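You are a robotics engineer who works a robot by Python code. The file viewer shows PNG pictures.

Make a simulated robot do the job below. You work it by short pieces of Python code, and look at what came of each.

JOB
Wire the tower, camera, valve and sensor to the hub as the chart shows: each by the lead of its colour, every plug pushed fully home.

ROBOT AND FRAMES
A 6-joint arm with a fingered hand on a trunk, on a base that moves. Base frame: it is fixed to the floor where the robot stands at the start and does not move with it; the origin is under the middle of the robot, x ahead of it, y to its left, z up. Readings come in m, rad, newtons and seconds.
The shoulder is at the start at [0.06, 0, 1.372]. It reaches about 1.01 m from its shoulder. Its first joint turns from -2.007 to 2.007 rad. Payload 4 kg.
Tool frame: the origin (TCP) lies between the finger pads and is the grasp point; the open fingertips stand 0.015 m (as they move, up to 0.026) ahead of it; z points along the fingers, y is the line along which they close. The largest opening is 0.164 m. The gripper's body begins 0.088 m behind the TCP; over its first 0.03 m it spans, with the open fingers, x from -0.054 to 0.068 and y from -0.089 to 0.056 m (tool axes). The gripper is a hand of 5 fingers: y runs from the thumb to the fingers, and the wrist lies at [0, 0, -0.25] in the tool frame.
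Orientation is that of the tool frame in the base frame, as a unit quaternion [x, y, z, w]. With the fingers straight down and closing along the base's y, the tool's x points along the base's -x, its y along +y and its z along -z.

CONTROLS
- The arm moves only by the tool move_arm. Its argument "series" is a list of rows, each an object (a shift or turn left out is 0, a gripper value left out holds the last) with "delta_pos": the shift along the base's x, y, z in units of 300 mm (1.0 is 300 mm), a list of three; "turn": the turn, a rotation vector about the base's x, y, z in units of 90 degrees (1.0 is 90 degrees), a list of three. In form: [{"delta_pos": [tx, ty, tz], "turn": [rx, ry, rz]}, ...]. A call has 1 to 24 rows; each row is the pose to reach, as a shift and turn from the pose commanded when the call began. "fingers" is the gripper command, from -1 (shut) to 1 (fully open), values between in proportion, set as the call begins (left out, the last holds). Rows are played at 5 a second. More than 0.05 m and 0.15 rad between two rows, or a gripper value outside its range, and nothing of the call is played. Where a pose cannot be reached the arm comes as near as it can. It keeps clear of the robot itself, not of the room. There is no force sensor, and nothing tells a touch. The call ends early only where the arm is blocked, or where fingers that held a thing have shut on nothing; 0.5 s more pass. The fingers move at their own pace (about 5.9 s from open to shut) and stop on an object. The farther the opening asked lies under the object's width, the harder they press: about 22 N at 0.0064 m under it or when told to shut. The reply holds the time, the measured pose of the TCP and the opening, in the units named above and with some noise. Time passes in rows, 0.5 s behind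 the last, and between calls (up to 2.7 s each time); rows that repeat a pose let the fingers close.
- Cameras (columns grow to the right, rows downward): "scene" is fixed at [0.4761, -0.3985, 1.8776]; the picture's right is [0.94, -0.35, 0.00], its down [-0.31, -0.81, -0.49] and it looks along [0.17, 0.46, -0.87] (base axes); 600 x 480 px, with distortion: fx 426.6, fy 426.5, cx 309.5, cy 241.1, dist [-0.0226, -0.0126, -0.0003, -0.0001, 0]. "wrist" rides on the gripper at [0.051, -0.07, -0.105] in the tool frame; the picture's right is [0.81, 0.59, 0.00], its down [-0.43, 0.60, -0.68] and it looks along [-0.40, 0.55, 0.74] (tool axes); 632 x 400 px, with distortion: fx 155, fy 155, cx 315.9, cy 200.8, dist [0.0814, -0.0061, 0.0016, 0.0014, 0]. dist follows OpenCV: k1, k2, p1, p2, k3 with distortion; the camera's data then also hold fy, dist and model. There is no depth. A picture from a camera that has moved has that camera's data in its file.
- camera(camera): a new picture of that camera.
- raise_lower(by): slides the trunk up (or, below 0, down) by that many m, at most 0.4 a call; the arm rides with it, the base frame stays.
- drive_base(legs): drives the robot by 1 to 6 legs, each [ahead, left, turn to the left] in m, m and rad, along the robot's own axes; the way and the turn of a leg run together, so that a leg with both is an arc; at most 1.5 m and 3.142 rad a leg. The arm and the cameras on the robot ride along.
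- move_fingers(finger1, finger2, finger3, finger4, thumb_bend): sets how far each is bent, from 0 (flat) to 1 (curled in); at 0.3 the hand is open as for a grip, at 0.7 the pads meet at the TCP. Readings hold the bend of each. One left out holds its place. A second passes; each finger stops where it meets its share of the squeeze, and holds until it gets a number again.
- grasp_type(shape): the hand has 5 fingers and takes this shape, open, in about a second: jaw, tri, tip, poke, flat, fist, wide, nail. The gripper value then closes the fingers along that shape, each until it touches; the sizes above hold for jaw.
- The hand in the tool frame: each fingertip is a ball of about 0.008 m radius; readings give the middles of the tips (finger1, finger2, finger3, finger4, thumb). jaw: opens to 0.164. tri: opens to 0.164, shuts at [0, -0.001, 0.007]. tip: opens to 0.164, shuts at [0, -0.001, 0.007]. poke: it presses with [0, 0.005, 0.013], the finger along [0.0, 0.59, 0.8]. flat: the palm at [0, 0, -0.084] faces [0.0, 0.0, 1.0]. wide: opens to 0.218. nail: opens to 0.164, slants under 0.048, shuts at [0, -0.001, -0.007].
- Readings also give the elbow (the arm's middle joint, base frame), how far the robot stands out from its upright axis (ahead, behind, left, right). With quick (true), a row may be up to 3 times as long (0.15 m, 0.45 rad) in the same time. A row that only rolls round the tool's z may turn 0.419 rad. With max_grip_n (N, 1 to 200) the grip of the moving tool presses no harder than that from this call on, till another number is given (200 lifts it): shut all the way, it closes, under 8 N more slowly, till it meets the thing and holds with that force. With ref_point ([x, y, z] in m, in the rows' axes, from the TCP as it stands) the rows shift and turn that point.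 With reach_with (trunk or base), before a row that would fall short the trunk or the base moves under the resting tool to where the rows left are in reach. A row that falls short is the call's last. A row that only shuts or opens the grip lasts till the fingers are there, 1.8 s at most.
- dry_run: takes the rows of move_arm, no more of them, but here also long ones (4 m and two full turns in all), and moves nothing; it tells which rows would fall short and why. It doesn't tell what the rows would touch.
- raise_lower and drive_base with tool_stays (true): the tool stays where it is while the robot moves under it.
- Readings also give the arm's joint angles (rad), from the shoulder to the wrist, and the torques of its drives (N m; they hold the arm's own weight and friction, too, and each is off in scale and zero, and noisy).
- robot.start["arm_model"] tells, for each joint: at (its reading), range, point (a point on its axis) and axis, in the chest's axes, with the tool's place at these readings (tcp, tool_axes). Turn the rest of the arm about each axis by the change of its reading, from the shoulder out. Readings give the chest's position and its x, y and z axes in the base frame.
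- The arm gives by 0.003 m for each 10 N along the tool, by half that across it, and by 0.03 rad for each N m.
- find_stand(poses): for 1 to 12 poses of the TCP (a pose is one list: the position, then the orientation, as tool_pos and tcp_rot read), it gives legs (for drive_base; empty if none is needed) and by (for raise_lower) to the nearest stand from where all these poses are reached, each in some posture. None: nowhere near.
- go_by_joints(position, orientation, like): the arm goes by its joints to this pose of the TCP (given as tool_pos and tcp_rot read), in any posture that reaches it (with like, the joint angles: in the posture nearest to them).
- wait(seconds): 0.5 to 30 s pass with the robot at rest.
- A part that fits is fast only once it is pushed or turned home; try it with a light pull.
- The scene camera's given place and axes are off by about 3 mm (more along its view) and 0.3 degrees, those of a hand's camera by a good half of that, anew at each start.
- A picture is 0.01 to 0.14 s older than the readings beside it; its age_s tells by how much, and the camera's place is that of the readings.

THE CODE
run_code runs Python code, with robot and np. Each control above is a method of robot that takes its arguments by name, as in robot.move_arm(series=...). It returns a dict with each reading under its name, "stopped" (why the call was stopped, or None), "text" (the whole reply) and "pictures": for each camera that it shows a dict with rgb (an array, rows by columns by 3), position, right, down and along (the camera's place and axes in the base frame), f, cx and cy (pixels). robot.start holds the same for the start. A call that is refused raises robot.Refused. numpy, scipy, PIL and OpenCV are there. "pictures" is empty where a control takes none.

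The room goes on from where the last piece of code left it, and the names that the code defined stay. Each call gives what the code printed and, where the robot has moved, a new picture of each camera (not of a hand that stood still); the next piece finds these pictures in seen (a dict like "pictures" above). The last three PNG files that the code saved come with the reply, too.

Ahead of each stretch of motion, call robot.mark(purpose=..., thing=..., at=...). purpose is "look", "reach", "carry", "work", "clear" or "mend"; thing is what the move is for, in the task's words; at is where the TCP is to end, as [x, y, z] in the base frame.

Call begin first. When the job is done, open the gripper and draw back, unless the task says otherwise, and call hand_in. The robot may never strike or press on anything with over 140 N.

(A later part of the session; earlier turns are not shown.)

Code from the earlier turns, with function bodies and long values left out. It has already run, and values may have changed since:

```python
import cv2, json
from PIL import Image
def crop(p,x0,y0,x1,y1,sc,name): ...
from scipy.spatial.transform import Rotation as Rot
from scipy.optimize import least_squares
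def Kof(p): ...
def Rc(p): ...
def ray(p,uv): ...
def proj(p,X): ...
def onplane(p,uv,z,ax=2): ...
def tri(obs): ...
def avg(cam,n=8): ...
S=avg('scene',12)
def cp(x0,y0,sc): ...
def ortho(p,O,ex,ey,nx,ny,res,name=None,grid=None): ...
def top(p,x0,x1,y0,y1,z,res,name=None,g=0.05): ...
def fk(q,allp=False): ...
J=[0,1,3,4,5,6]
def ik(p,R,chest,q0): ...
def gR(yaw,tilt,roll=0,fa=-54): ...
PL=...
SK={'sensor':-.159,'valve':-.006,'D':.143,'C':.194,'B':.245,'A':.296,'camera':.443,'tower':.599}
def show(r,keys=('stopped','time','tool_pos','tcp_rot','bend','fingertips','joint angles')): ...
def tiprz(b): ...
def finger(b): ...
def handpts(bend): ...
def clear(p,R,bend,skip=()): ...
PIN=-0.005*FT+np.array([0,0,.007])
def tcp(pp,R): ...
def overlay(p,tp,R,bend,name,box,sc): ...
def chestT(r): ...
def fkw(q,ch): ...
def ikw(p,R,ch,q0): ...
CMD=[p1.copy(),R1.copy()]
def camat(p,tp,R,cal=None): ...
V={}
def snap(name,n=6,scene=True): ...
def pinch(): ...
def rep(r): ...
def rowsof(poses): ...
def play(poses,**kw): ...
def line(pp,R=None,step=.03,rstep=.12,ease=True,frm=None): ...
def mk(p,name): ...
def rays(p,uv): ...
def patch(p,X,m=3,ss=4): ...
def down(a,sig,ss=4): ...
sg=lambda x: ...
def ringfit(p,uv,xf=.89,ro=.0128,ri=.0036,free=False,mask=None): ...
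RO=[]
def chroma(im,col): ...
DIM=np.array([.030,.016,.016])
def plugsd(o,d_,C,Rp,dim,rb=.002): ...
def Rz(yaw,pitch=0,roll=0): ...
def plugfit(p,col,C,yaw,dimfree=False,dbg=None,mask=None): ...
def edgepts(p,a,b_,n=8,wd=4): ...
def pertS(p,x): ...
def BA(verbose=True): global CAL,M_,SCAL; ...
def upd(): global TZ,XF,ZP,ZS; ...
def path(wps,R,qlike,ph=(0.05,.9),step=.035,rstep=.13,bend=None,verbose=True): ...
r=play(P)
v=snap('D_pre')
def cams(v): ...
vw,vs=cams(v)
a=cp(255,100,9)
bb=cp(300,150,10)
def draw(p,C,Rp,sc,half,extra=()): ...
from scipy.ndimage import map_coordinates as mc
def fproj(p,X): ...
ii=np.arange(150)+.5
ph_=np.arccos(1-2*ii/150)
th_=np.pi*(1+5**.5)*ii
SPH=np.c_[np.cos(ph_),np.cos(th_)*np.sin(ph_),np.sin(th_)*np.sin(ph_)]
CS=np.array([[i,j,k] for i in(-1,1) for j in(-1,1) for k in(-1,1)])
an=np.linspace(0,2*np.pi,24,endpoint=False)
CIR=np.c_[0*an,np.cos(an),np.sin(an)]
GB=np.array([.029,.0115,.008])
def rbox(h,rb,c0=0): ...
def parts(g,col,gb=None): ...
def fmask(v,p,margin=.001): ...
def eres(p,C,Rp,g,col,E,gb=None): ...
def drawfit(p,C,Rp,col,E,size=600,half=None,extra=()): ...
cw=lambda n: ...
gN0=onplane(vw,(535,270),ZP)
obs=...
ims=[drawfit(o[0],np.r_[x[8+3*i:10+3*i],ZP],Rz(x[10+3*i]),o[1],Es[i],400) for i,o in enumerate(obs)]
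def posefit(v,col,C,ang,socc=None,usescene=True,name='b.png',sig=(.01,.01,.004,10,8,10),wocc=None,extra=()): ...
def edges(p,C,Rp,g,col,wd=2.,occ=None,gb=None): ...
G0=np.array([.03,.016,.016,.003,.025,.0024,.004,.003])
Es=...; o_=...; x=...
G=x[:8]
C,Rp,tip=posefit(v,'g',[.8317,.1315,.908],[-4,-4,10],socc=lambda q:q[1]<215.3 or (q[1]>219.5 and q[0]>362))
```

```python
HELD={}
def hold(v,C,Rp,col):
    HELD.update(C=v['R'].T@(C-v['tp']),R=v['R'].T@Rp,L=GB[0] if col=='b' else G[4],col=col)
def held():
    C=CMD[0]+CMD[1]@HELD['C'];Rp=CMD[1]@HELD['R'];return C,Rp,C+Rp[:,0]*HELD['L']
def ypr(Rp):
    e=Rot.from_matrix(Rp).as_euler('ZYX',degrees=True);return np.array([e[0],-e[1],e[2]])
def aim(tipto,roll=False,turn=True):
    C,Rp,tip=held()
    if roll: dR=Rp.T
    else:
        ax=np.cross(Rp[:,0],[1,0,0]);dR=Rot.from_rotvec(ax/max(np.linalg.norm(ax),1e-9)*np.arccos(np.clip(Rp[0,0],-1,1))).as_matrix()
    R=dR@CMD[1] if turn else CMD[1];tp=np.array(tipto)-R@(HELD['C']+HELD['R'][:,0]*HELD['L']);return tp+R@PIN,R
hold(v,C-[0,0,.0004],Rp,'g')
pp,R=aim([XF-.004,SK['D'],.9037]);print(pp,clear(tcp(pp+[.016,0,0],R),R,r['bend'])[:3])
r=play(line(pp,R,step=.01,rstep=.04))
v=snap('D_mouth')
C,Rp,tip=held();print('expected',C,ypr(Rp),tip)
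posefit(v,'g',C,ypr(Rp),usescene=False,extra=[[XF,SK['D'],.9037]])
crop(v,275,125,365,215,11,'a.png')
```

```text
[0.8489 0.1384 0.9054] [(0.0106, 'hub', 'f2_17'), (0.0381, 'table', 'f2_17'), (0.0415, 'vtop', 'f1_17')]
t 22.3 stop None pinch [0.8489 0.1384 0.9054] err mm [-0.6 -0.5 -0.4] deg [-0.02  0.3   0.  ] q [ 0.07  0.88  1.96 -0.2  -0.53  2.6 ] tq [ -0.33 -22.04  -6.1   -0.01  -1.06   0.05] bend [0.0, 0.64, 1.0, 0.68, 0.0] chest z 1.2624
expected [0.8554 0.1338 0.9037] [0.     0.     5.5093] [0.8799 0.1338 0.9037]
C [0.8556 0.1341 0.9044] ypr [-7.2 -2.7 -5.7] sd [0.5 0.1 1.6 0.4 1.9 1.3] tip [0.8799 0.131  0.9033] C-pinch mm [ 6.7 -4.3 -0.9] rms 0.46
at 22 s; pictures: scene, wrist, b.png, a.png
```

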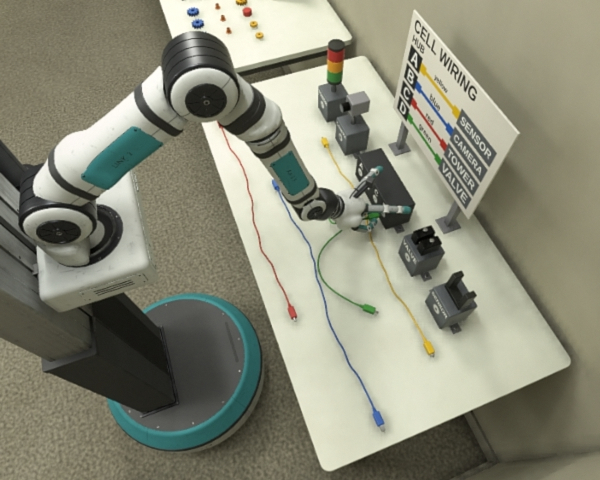

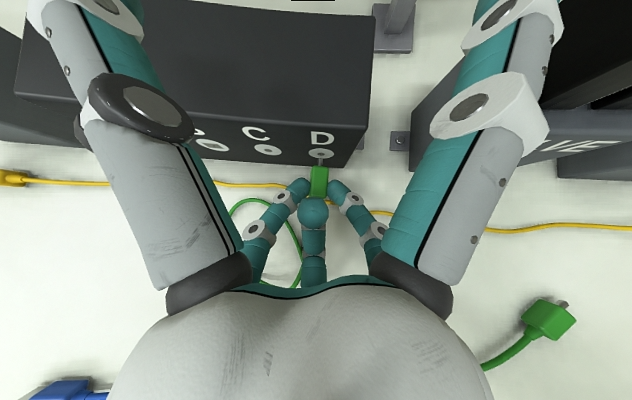

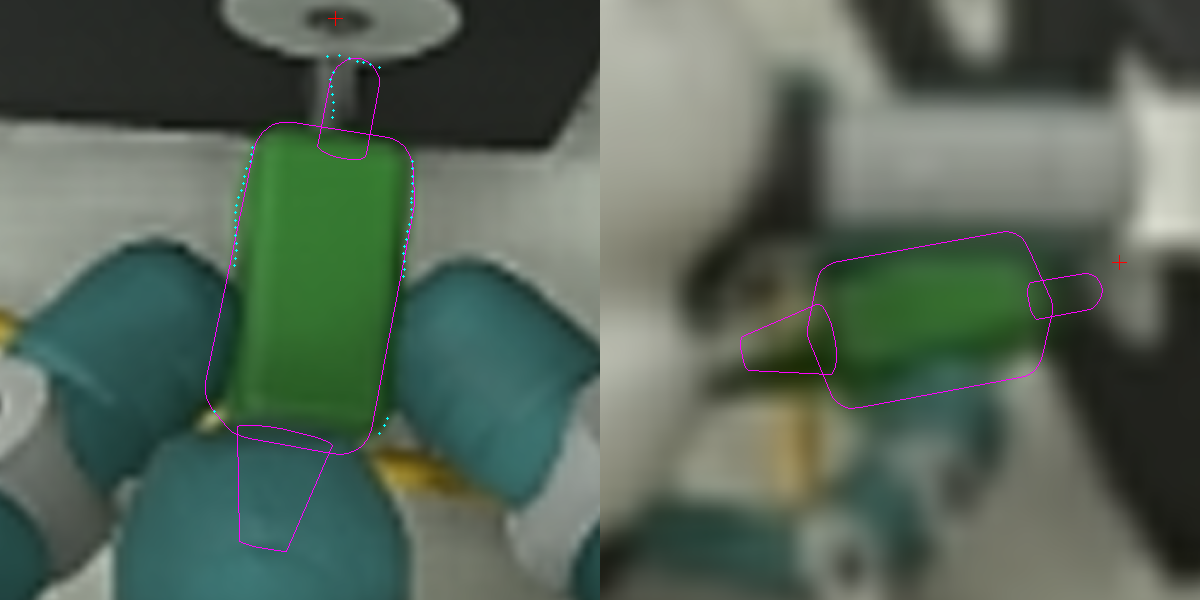

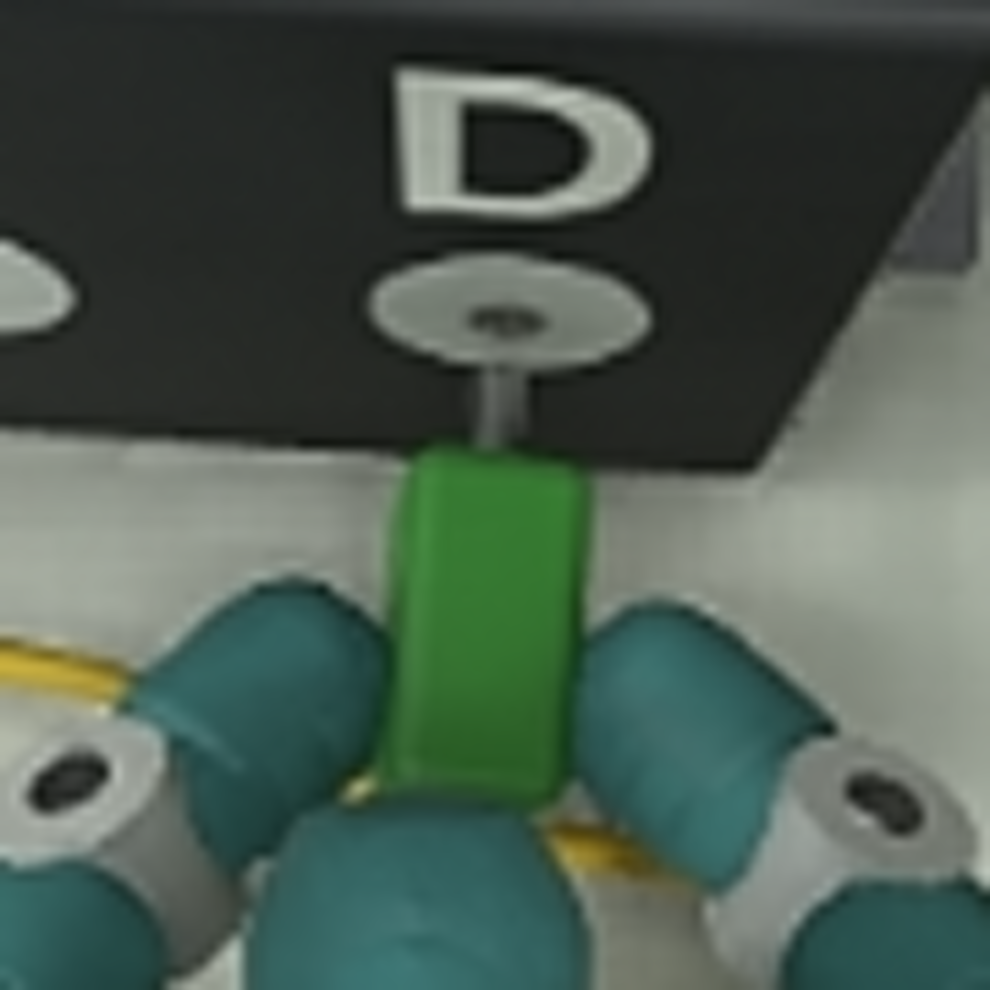

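```python
def force(r,r0):
    q=np.array(r['joint angles']);Jm=np.array([(fk(q+1e-5*np.eye(7)[j])[0]-fk(q)[0])/1e-5 for j in J])
    dt=(np.array(r['joint torques'])-r0['joint torques'])[J];wt=1/np.array([.4,.6,.4,.1,.1,.1])
    return np.linalg.lstsq(Jm*wt[:,None],dt*wt,rcond=None)[0]
def cmp_(names,out='a.png',box=(280,135,355,210),sc=8):
    x0,y0,x1,y1=box;Image.fromarray(np.hstack([cv2.resize(np.clip(V[n]['rgb'][y0:y1,x0:x1]*1.3,0,255).astype(np.uint8),None,fx=sc,fy=sc,interpolation=cv2.INTER_CUBIC) for n in names])).save(out)
r0=r;robot.mark(purpose='work',thing='green plug into hub socket D',at=(CMD[0]+[.016,0,0]).tolist())
r=play(line(pinch()+[.016,0,0],step=.0025,ease=False));print('F',force(r,r0),r['fingertips'])
v=snap('D_push');cmp_(['D_mouth','D_push'])
```

```text
t 24.0 stop None pinch [0.8649 0.1384 0.9054] err mm [-2.  -0.   0.2] deg [-0.02  0.3   0.  ] q [ 0.07  0.89  1.91 -0.21 -0.5   2.61] tq [ -0.18 -23.13  -6.96   0.18  -1.34  -0.07] bend [0.0, 0.64, 1.0, 0.68, 0.0] chest z 1.2624
F [ 0.9687 -0.6797  0.885 ] [[0.1115, -0.0355, -0.0111], [0.0114, 0.0151, 0.0094], [0.0121, -0.0164, -0.0478], [-0.0098, -0.0046, 0.0084], [-0.0005, -0.1192, -0.0124]]
at 24 s; pictures: scene, wrist, a.png
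```

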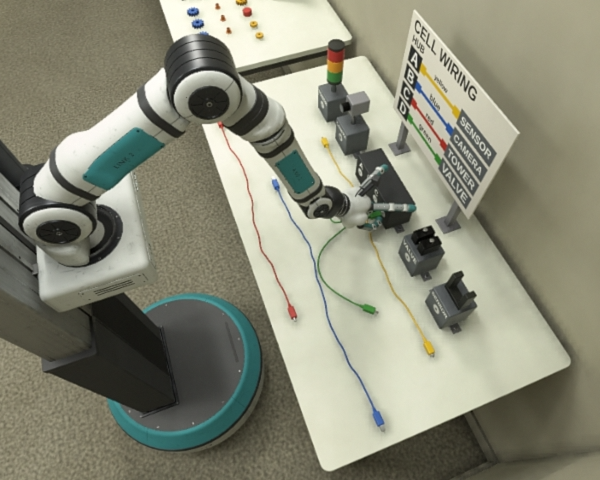

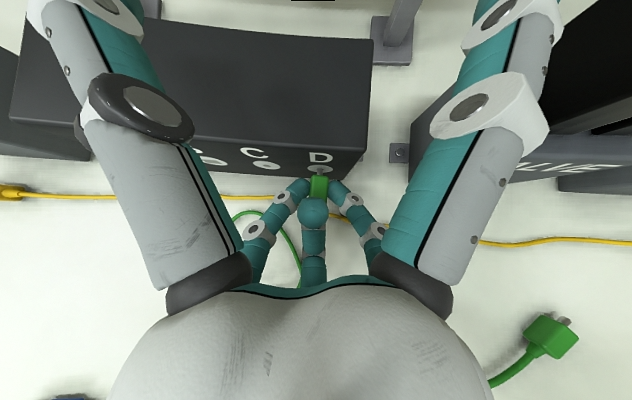

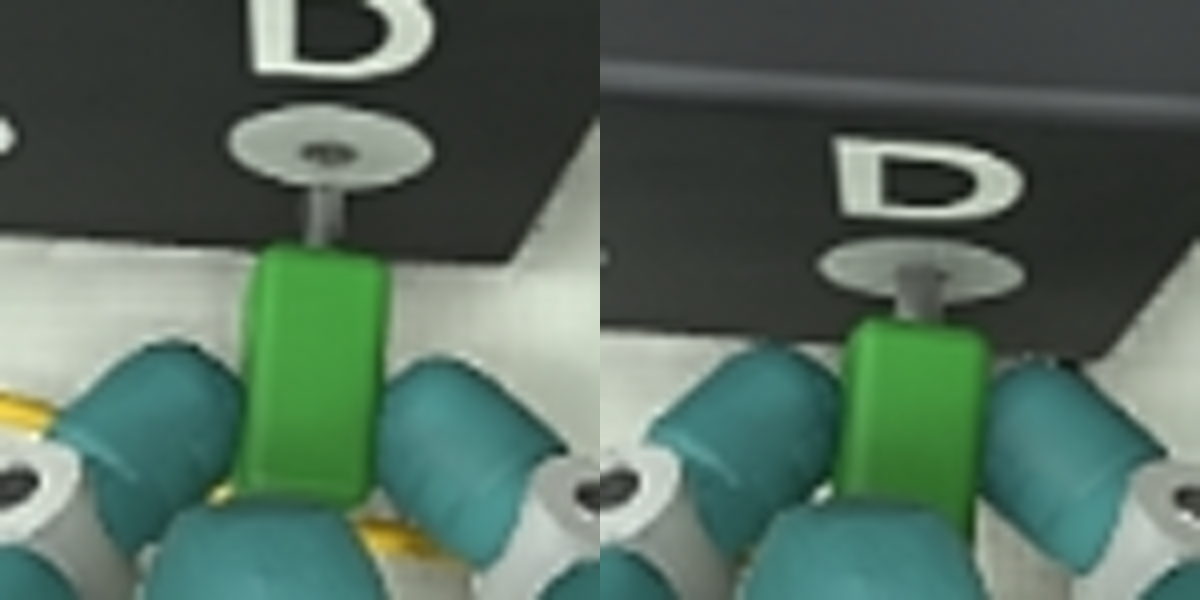

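```python
for n in('D_pre','D_mouth','D_push'):
    p=cw(n);u,x,e=ringfit(p,proj(p,[XF,SK['C'],.9037])[0],xf=XF,ro=.0123,ri=.0034);print(n,u,x,onplane(p,u,.9037))
    print(' gN');posefit(V[n],'g',[.7437,-.0937,ZP],[-43,0,0],usescene=False,name=None,sig=(.01,.01,.0001,10,8,10))
p=cw('D_push');a=cp(280,135,8)
print('front top edge',onplane(p,a(320,321),.9037+.006),'hole',onplane(p,a(320,274),.9037))
def big(p,box,sc,gain=1.6):
    x0,y0,x1,y1=box;return cv2.resize(np.clip(p['rgb'][y0:y1,x0:x1]*gain,0,255).astype(np.uint8),None,fx=sc,fy=sc,interpolation=cv2.INTER_CUBIC)
Image.fromarray(np.hstack([big(V['D_mouth'],(303,140,338,175),20),big(V['D_push'],(303,155,338,190),20)])).save('a.png')
Image.fromarray(np.hstack([big(V['D_mouth']['S'],(358,198,393,233),20),big(V['D_push']['S'],(358,198,393,233),20)])).save('b.png')
print(proj(pertS(S,SCAL),[[XF,SK['D'],.9037],[XF-.01,SK['D'],.9037],[XF-.05,SK['D'],.9037]])*20-np.array([358,198])*20+10)
```

```text
D_pre [263.586  128.4347] [ 0.1842  0.9035  0.0123  0.0033 -0.    ] [0.8838 0.1841 0.9037]
 gN
C [ 0.7438 -0.0937  0.8664] ypr [-43.   -0.3  -0.3] sd [0.1 0.1 0.1 0.4 0.4 1. ] tip [ 0.7617 -0.1105  0.8663] C-pinch mm [ -81.2 -230.4  -42.6] rms 0.15
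D_mouth [267.8716 149.7162] [0.1837 0.9038 0.0122 0.003  0.1089] [0.884  0.1838 0.9037]
 gN
C [ 0.7432 -0.0948  0.8664] ypr [-42.5   0.8  -0.6] sd [0.1 0.1 0.1 0.4 0.3 1.3] tip [ 0.7613 -0.1113  0.8667] C-pinch mm [-105.6 -233.2  -39. ] rms 0.2
D_push [266.4441 165.0059] [0.1824 0.9079 0.0118 0.0023 0.1038] [0.8852 0.1839 0.9037]
 gN
C [ 0.7445 -0.0948  0.8664] ypr [-41.9   0.8  -0.8] sd [0.1 0.1 0.1 0.7 0.5 1.2] tip [ 0.7627 -0.1112  0.8668] C-pinch mm [-120.4 -233.2  -39. ] rms 0.29
front top edge [0.8779 0.1332 0.9097] hole [0.8851 0.1335 0.9037]
[[499.5463 302.3392]
 [432.8556 324.4041]
 [163.9723 413.3641]]
at 24 s; pictures: a.png, b.png
```

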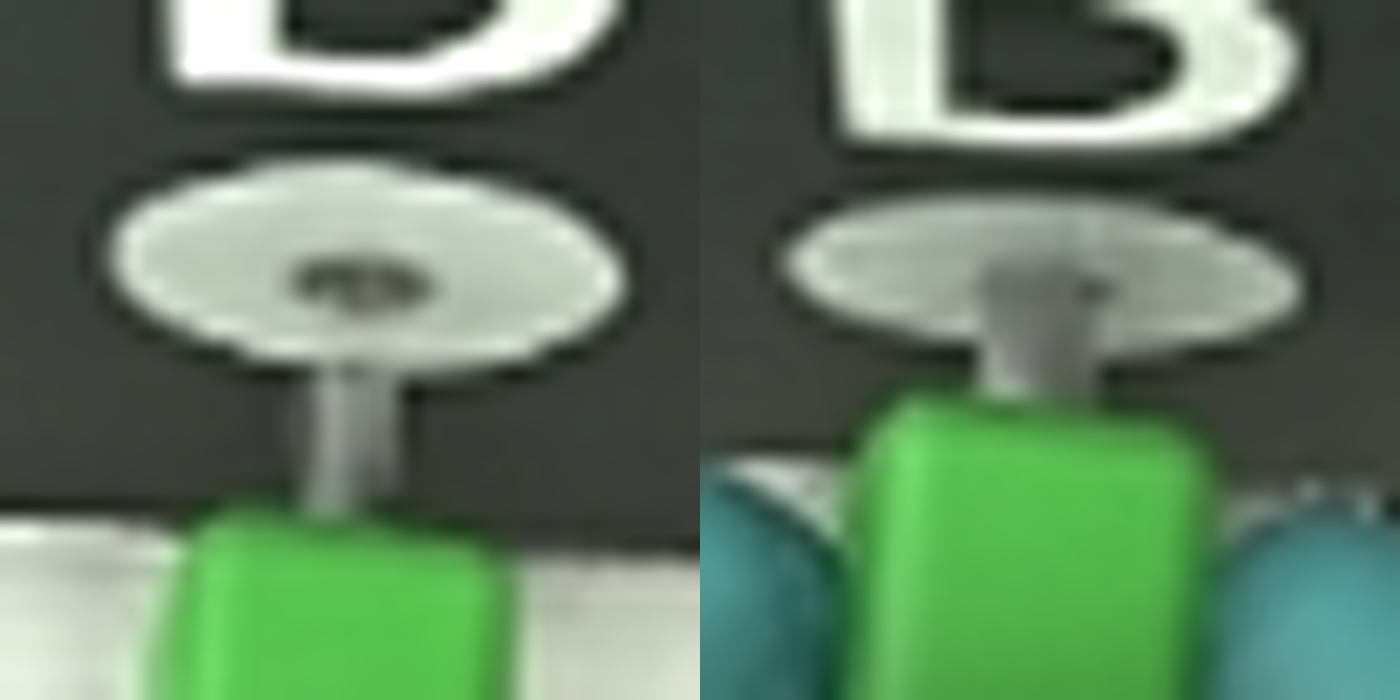

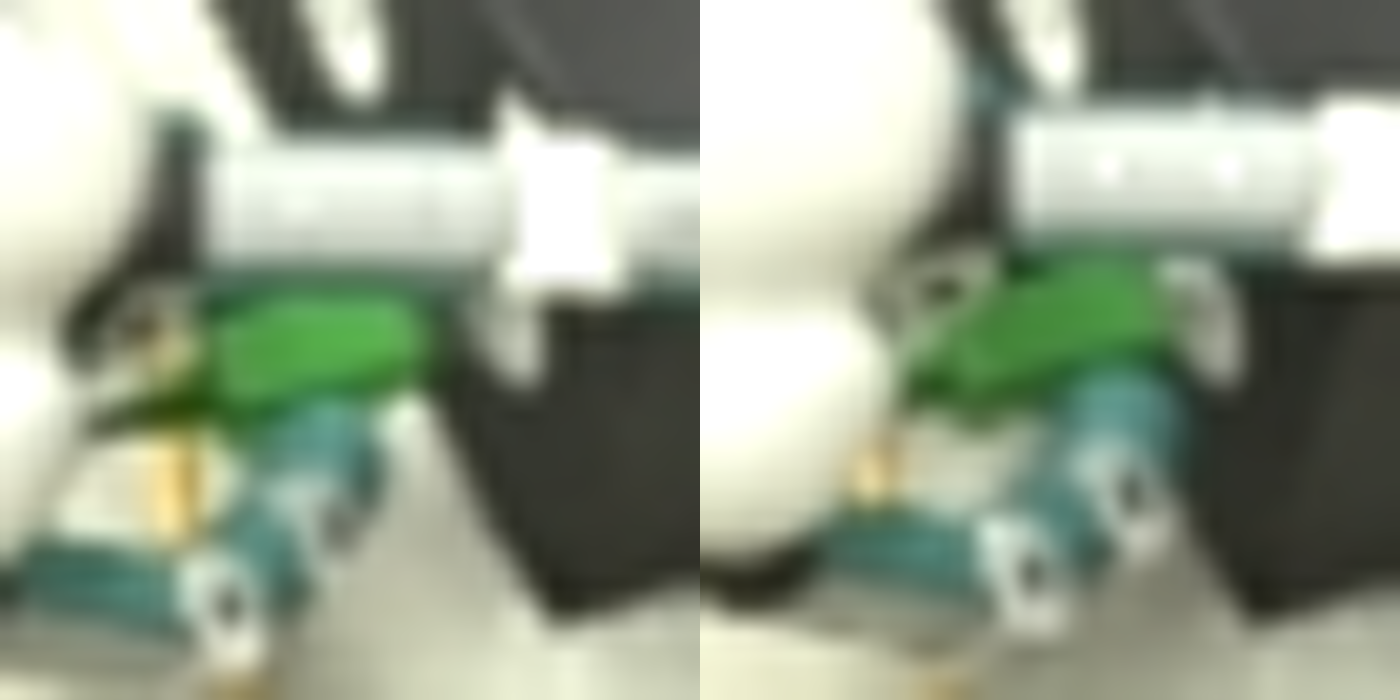

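```python
def gap(r): 
    t=np.array(r['fingertips']);return round(float(np.linalg.norm(t[1]-t[3])),4),t[1],t[3]
robot.mark(purpose='mend',thing='green plug into hub socket D',at=CMD[0].tolist())
r=robot.move_fingers(finger2=.8);rep(r);print(gap(r))
v=snap('D_tight');cmp_(['D_push','D_tight'],box=(245,150,395,250),sc=5)
```

```text
t 25.0 stop None pinch [0.8649 0.1384 0.9054] err mm [-1.5  0.1  0.4] deg [-0.02  0.3   0.  ] q [ 0.07  0.89  1.91 -0.21 -0.5   2.61] tq [  0.11 -22.93  -7.44   0.02  -1.26   0.03] bend [0.0, 0.66, 1.0, 0.67, 0.0] chest z 1.2624
(0.0273, array([0.0086, 0.013 , 0.0065]), array([-0.012 , -0.0049,  0.0081]))
at 25 s; pictures: scene, wrist, a.png
```

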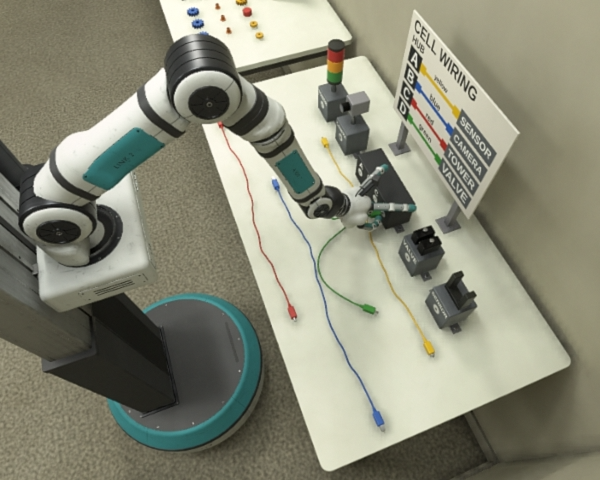

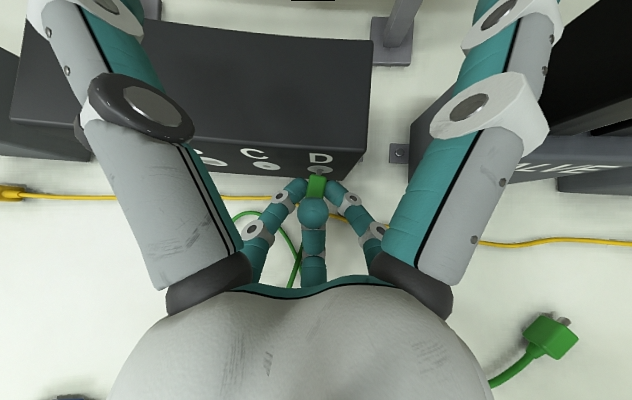

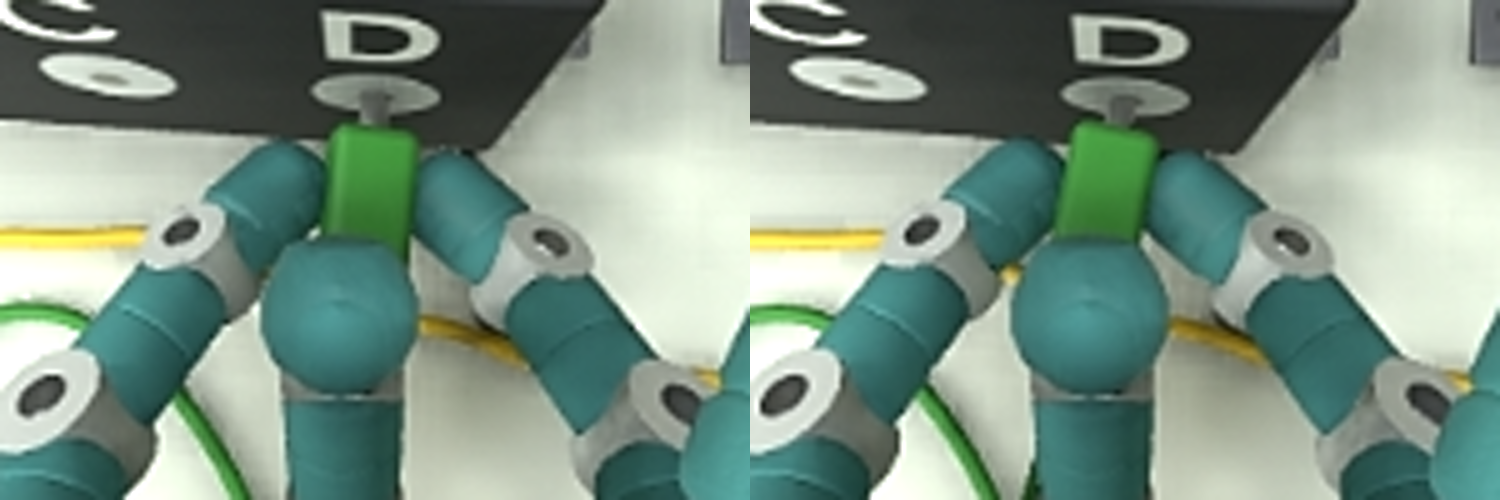

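```python
r=robot.move_fingers(finger4=.8);rep(r);print(gap(r))
v=snap('D_tight2');cmp_(['D_tight','D_tight2'],box=(245,150,395,250),sc=5)
Image.fromarray(np.hstack([big(V['D_tight']['S'],(358,198,393,233),20),big(V['D_tight2']['S'],(358,198,393,233),20)])).save('b.png')
```

```text
t 25.9 stop None pinch [0.8649 0.1384 0.9054] err mm [-1.6  0.1  0.4] deg [-0.02  0.3   0.  ] q [ 0.07  0.89  1.91 -0.21 -0.5   2.61] tq [  0.11 -23.49  -7.71   0.15  -1.44  -0.02] bend [0.0, 0.66, 1.0, 0.68, 0.0] chest z 1.2624
(0.0276, array([0.0099, 0.0128, 0.0072]), array([-0.0107, -0.0055,  0.0084]))
at 26 s; pictures: scene, wrist, a.png, b.png
```

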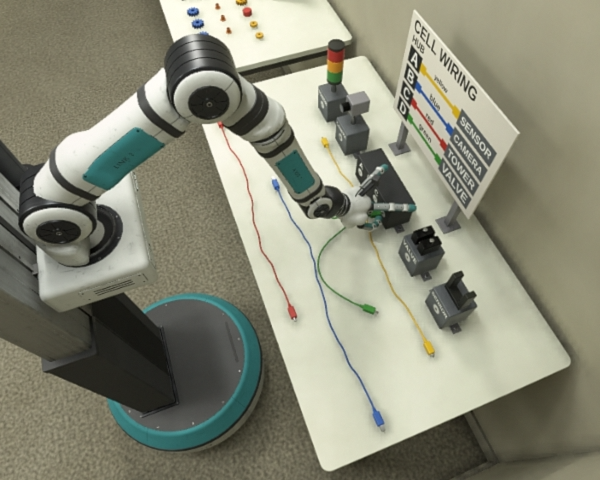

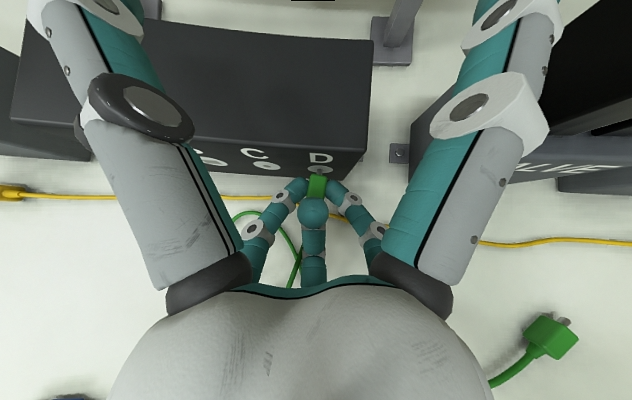

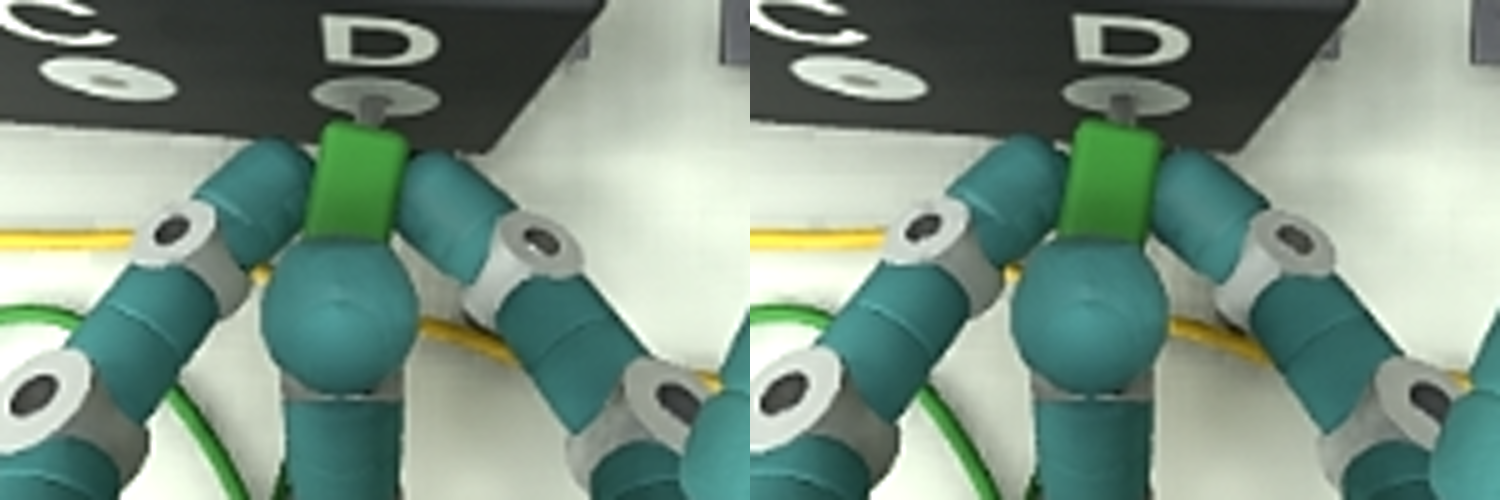

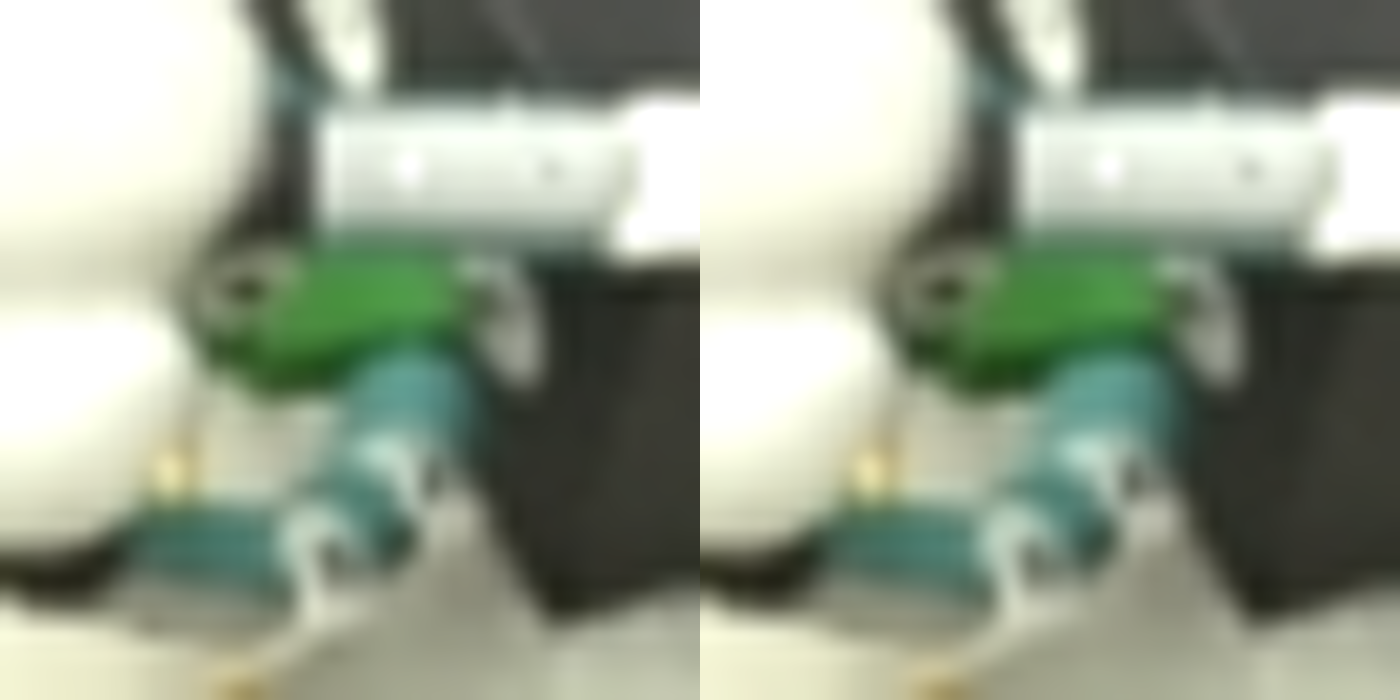

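```python
robot.mark(purpose='work',thing='green plug into hub socket D',at=(CMD[0]+[.005,-.0015,0]).tolist())
p0=pinch();R=CMD[1]
r=play([(tcp(p0+d_,R),R) for d_ in([.0005,-.001,-.0003],[.0015,-.0015,-.0005],[.003,-.0015,-.0005],[.0045,-.0015,-.0005])]);print('F',force(r,r0),gap(r))
v=snap('D_push2');cmp_(['D_tight2','D_push2'],box=(275,150,365,220),sc=8)
Image.fromarray(np.hstack([big(V['D_tight2']['S'],(358,198,393,233),20),big(V['D_push2']['S'],(358,198,393,233),20)])).save('b.png')
```

```text
t 27.0 stop None pinch [0.8694 0.1369 0.9049] err mm [-2.5  0.3  0.1] deg [ 0.11  0.51 -0.05] q [ 0.07  0.9   1.9  -0.22 -0.49  2.62] tq [  0.08 -24.42  -9.76   0.37  -1.93  -0.06] bend [0.0, 0.65, 1.0, 0.68, 0.0] chest z 1.2612
F [ 7.0538 -1.4548 -0.94  ] (0.0272, array([0.0092, 0.0137, 0.007 ]), array([-0.0115, -0.0039,  0.0083]))
at 27 s; pictures: scene, wrist, a.png, b.png
```

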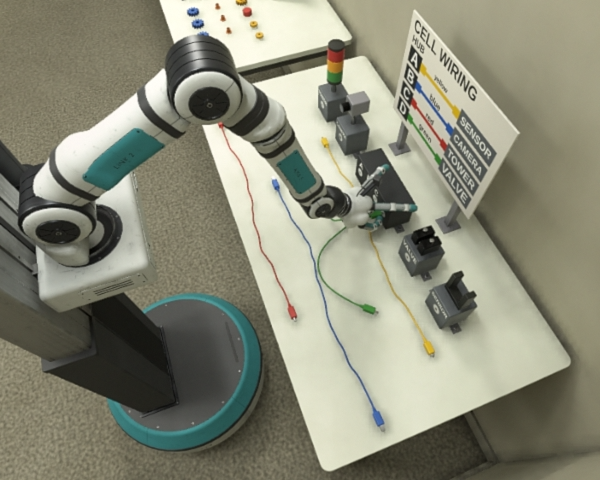

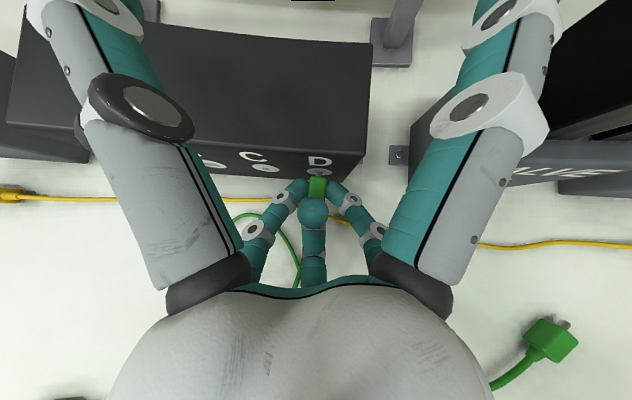

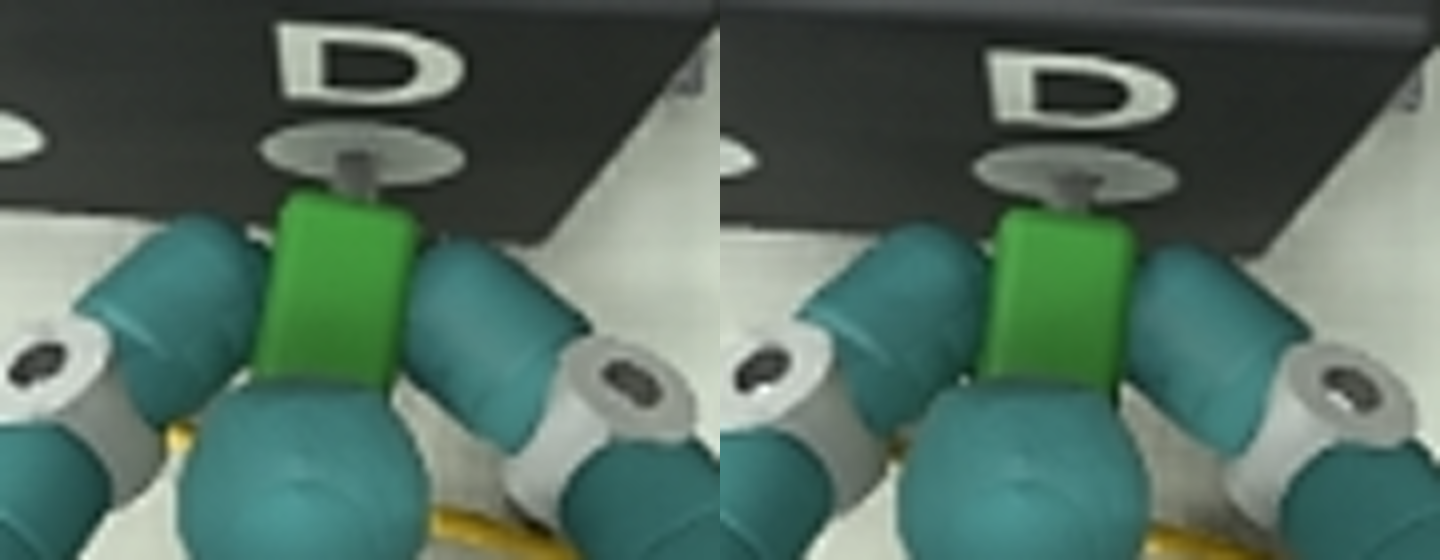

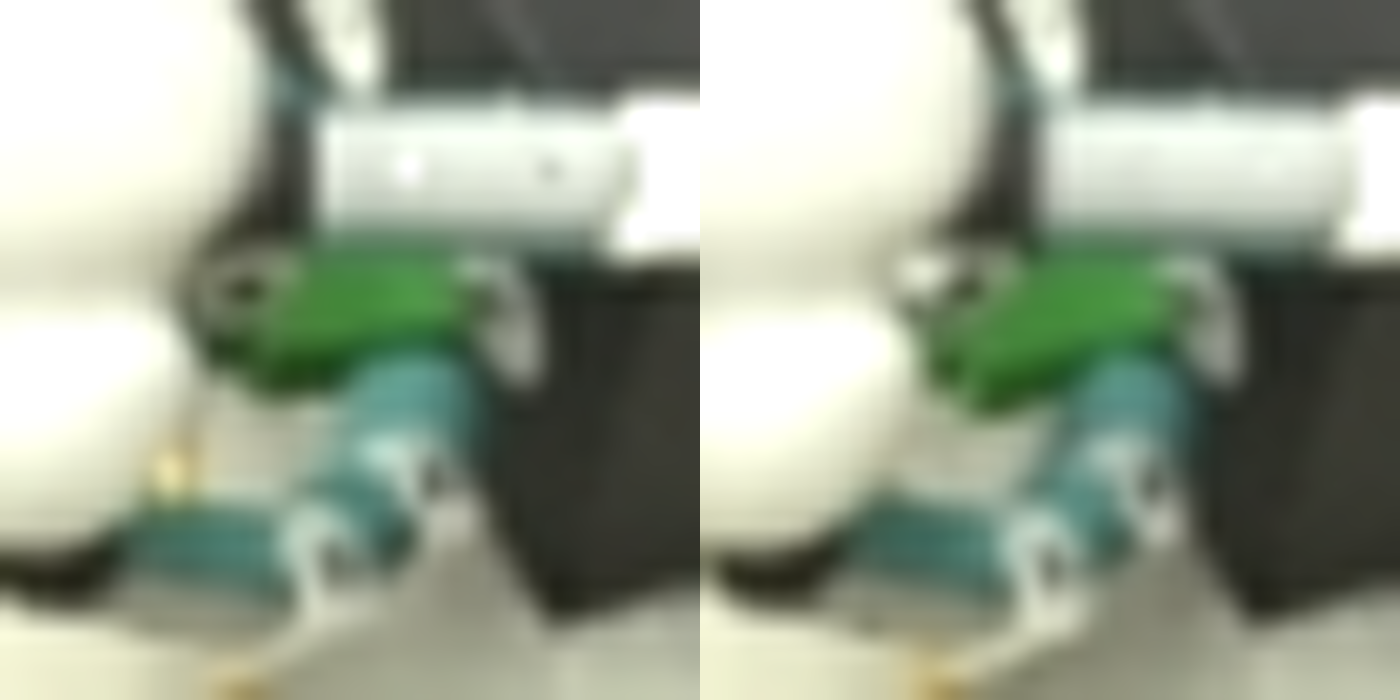

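```python
r=play(line(pinch()+[.005,0,0],step=.0017,ease=False));print('F',force(r,r0),gap(r))
v=snap('D_push3');cmp_(['D_push2','D_push3'],box=(275,150,365,220),sc=8)
Image.fromarray(np.hstack([big(V['D_push2']['S'],(358,198,393,233),20),big(V['D_push3']['S'],(358,198,393,233),20)])).save('b.png')
```

```text
t 27.9 stop None pinch [0.8744 0.1369 0.9049] err mm [-2.6 -0.3  0. ] deg [ 0.06  0.42 -0.07] q [ 0.07  0.91  1.88 -0.22 -0.48  2.62] tq [ -0.02 -24.17  -9.7    0.26  -1.89   0.02] bend [0.0, 0.65, 1.0, 0.68, 0.0] chest z 1.2612
F [ 7.1761 -1.0463 -1.3222] (0.0276, array([0.0102, 0.0145, 0.0077]), array([-0.0094, -0.005 ,  0.0076]))
at 28 s; pictures: scene, wrist, a.png, b.png
```

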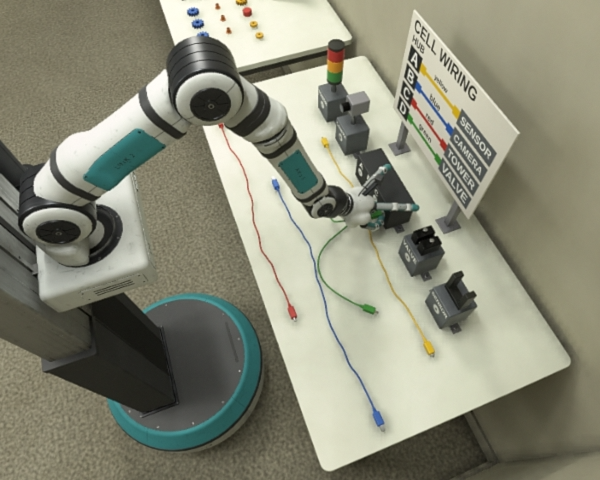

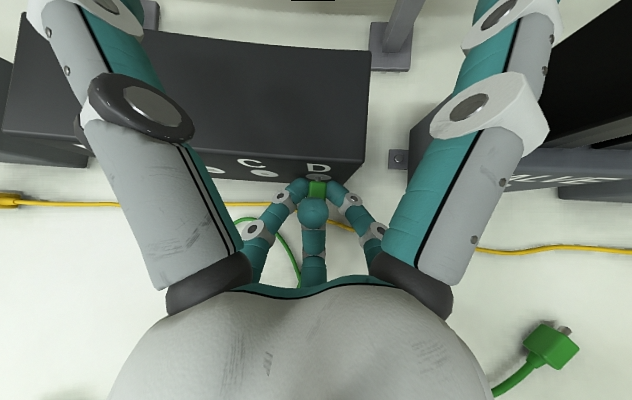

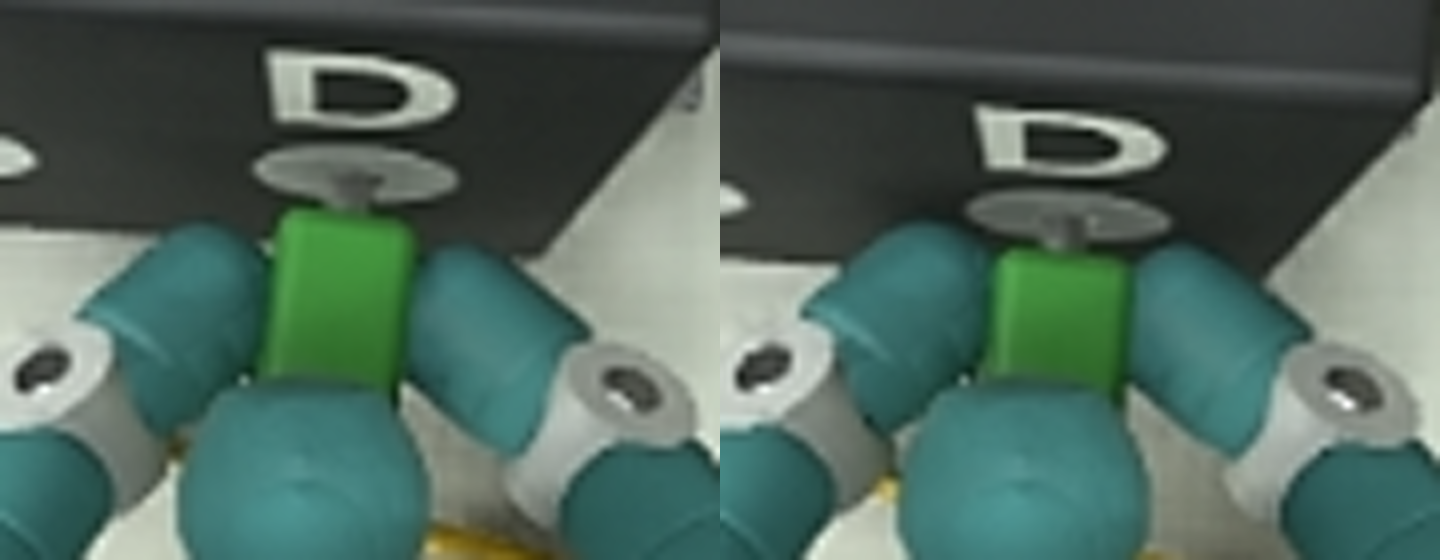

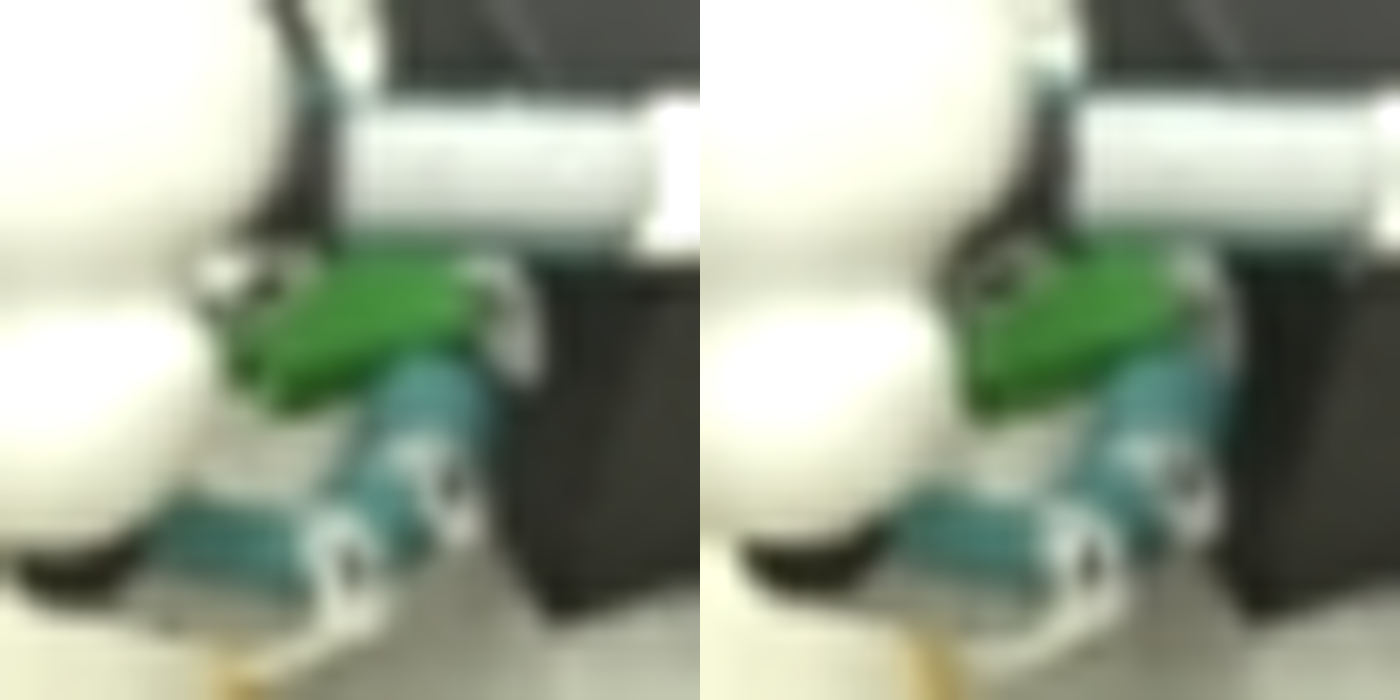

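```python
robot.mark(purpose='mend',thing='green plug in hub socket D: grip farther back',at=(CMD[0]+[-.034,0,0]).tolist())
r=play(line(pinch()+[-.0035,0,0],step=.002,ease=False));print('F',force(r,r0),gap(r))
v=snap('D_ease');cmp_(['D_push3','D_ease'],box=(275,150,365,220),sc=8)
Image.fromarray(np.hstack([big(V['D_push3']['S'],(358,198,393,233),20),big(V['D_ease']['S'],(358,198,393,233),20)])).save('b.png')
```

```text
t 28.5 stop None pinch [0.8709 0.1369 0.9049] err mm [ 0.4  1.  -0.4] deg [0.17 0.21 0.08] q [ 0.07  0.9   1.89 -0.22 -0.49  2.62] tq [ -0.22 -23.28  -7.78   0.24  -1.5   -0.08] bend [0.0, 0.65, 1.0, 0.68, 0.0] chest z 1.2616
F [ 3.1639 -0.7876 -0.1409] (0.0267, array([0.0102, 0.0131, 0.0078]), array([-0.0094, -0.005 ,  0.0076]))
at 28 s; pictures: scene, wrist, a.png, b.png
```

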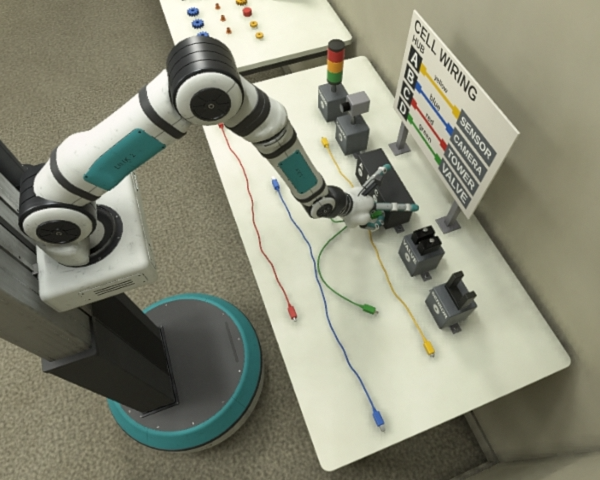

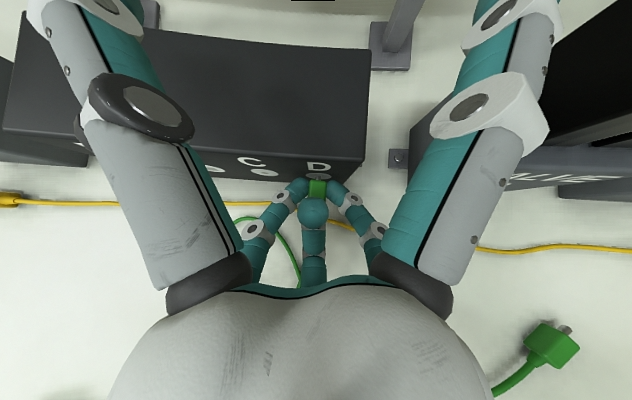

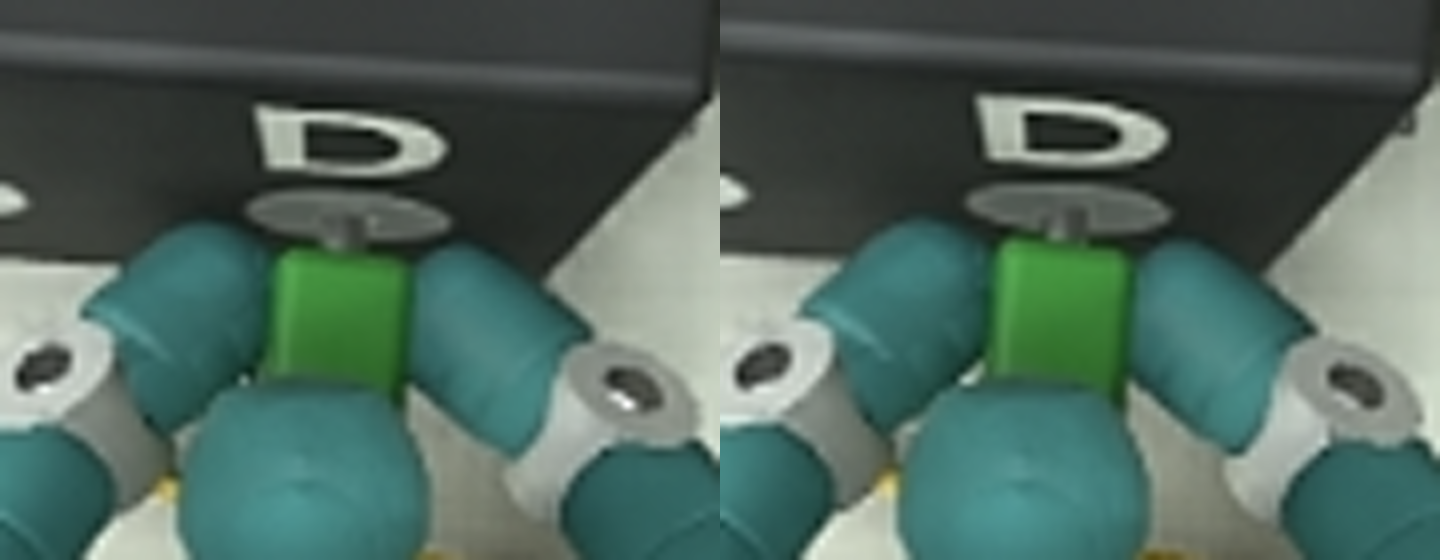

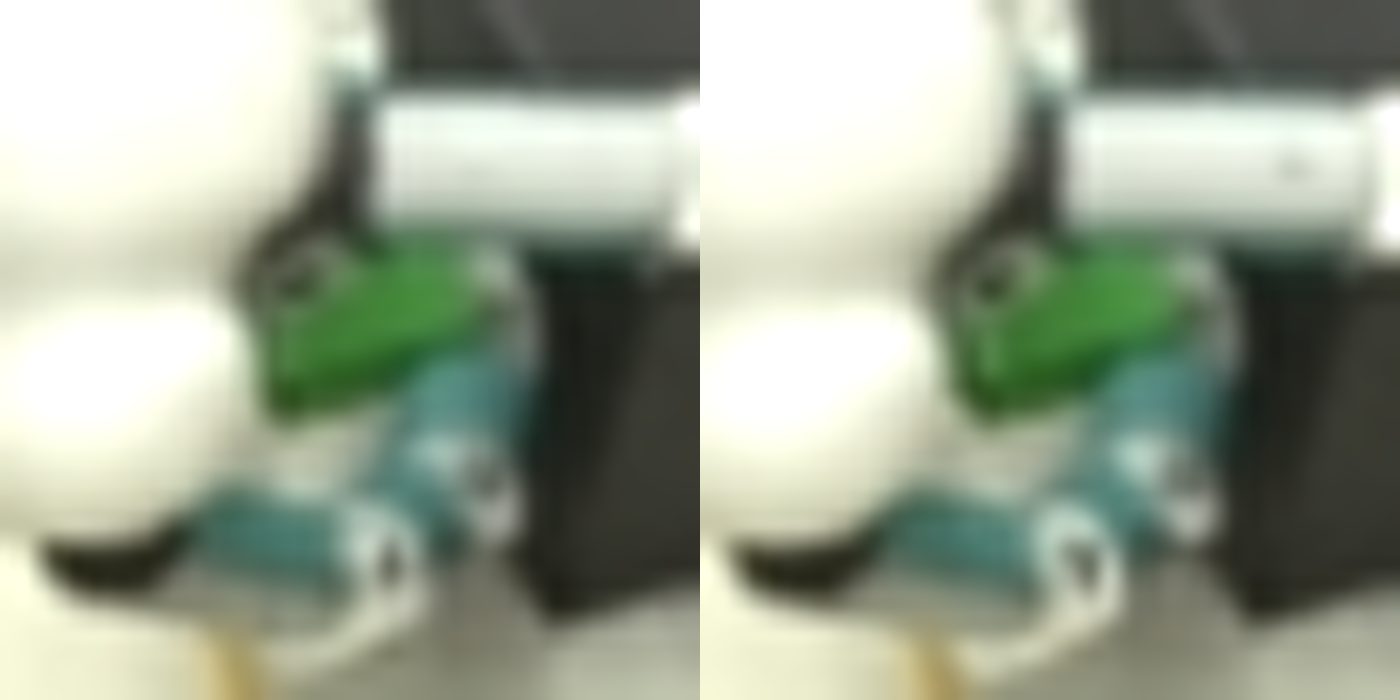

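```python
r=robot.move_fingers(finger2=.625,finger4=.635);rep(r);print(gap(r))
v=snap('D_open');cmp_(['D_ease','D_open'],box=(275,150,365,220),sc=8)
Image.fromarray(np.hstack([big(V['D_ease']['S'],(358,198,393,233),20),big(V['D_open']['S'],(358,198,393,233),20)])).save('b.png')
```

```text
t 29.5 stop None pinch [0.8709 0.1369 0.9049] err mm [-0.4 -1.2  1.2] deg [0.07 0.26 0.04] q [ 0.07  0.9   1.89 -0.22 -0.49  2.62] tq [ -0.21 -22.48  -6.53   0.09  -1.    -0.04] bend [0.0, 0.62, 1.0, 0.63, 0.0] chest z 1.2616
(0.0442, array([0.0143, 0.0193, 0.0074]), array([-0.0212, -0.0071,  0.0068]))
at 30 s; pictures: scene, wrist, a.png, b.png
```

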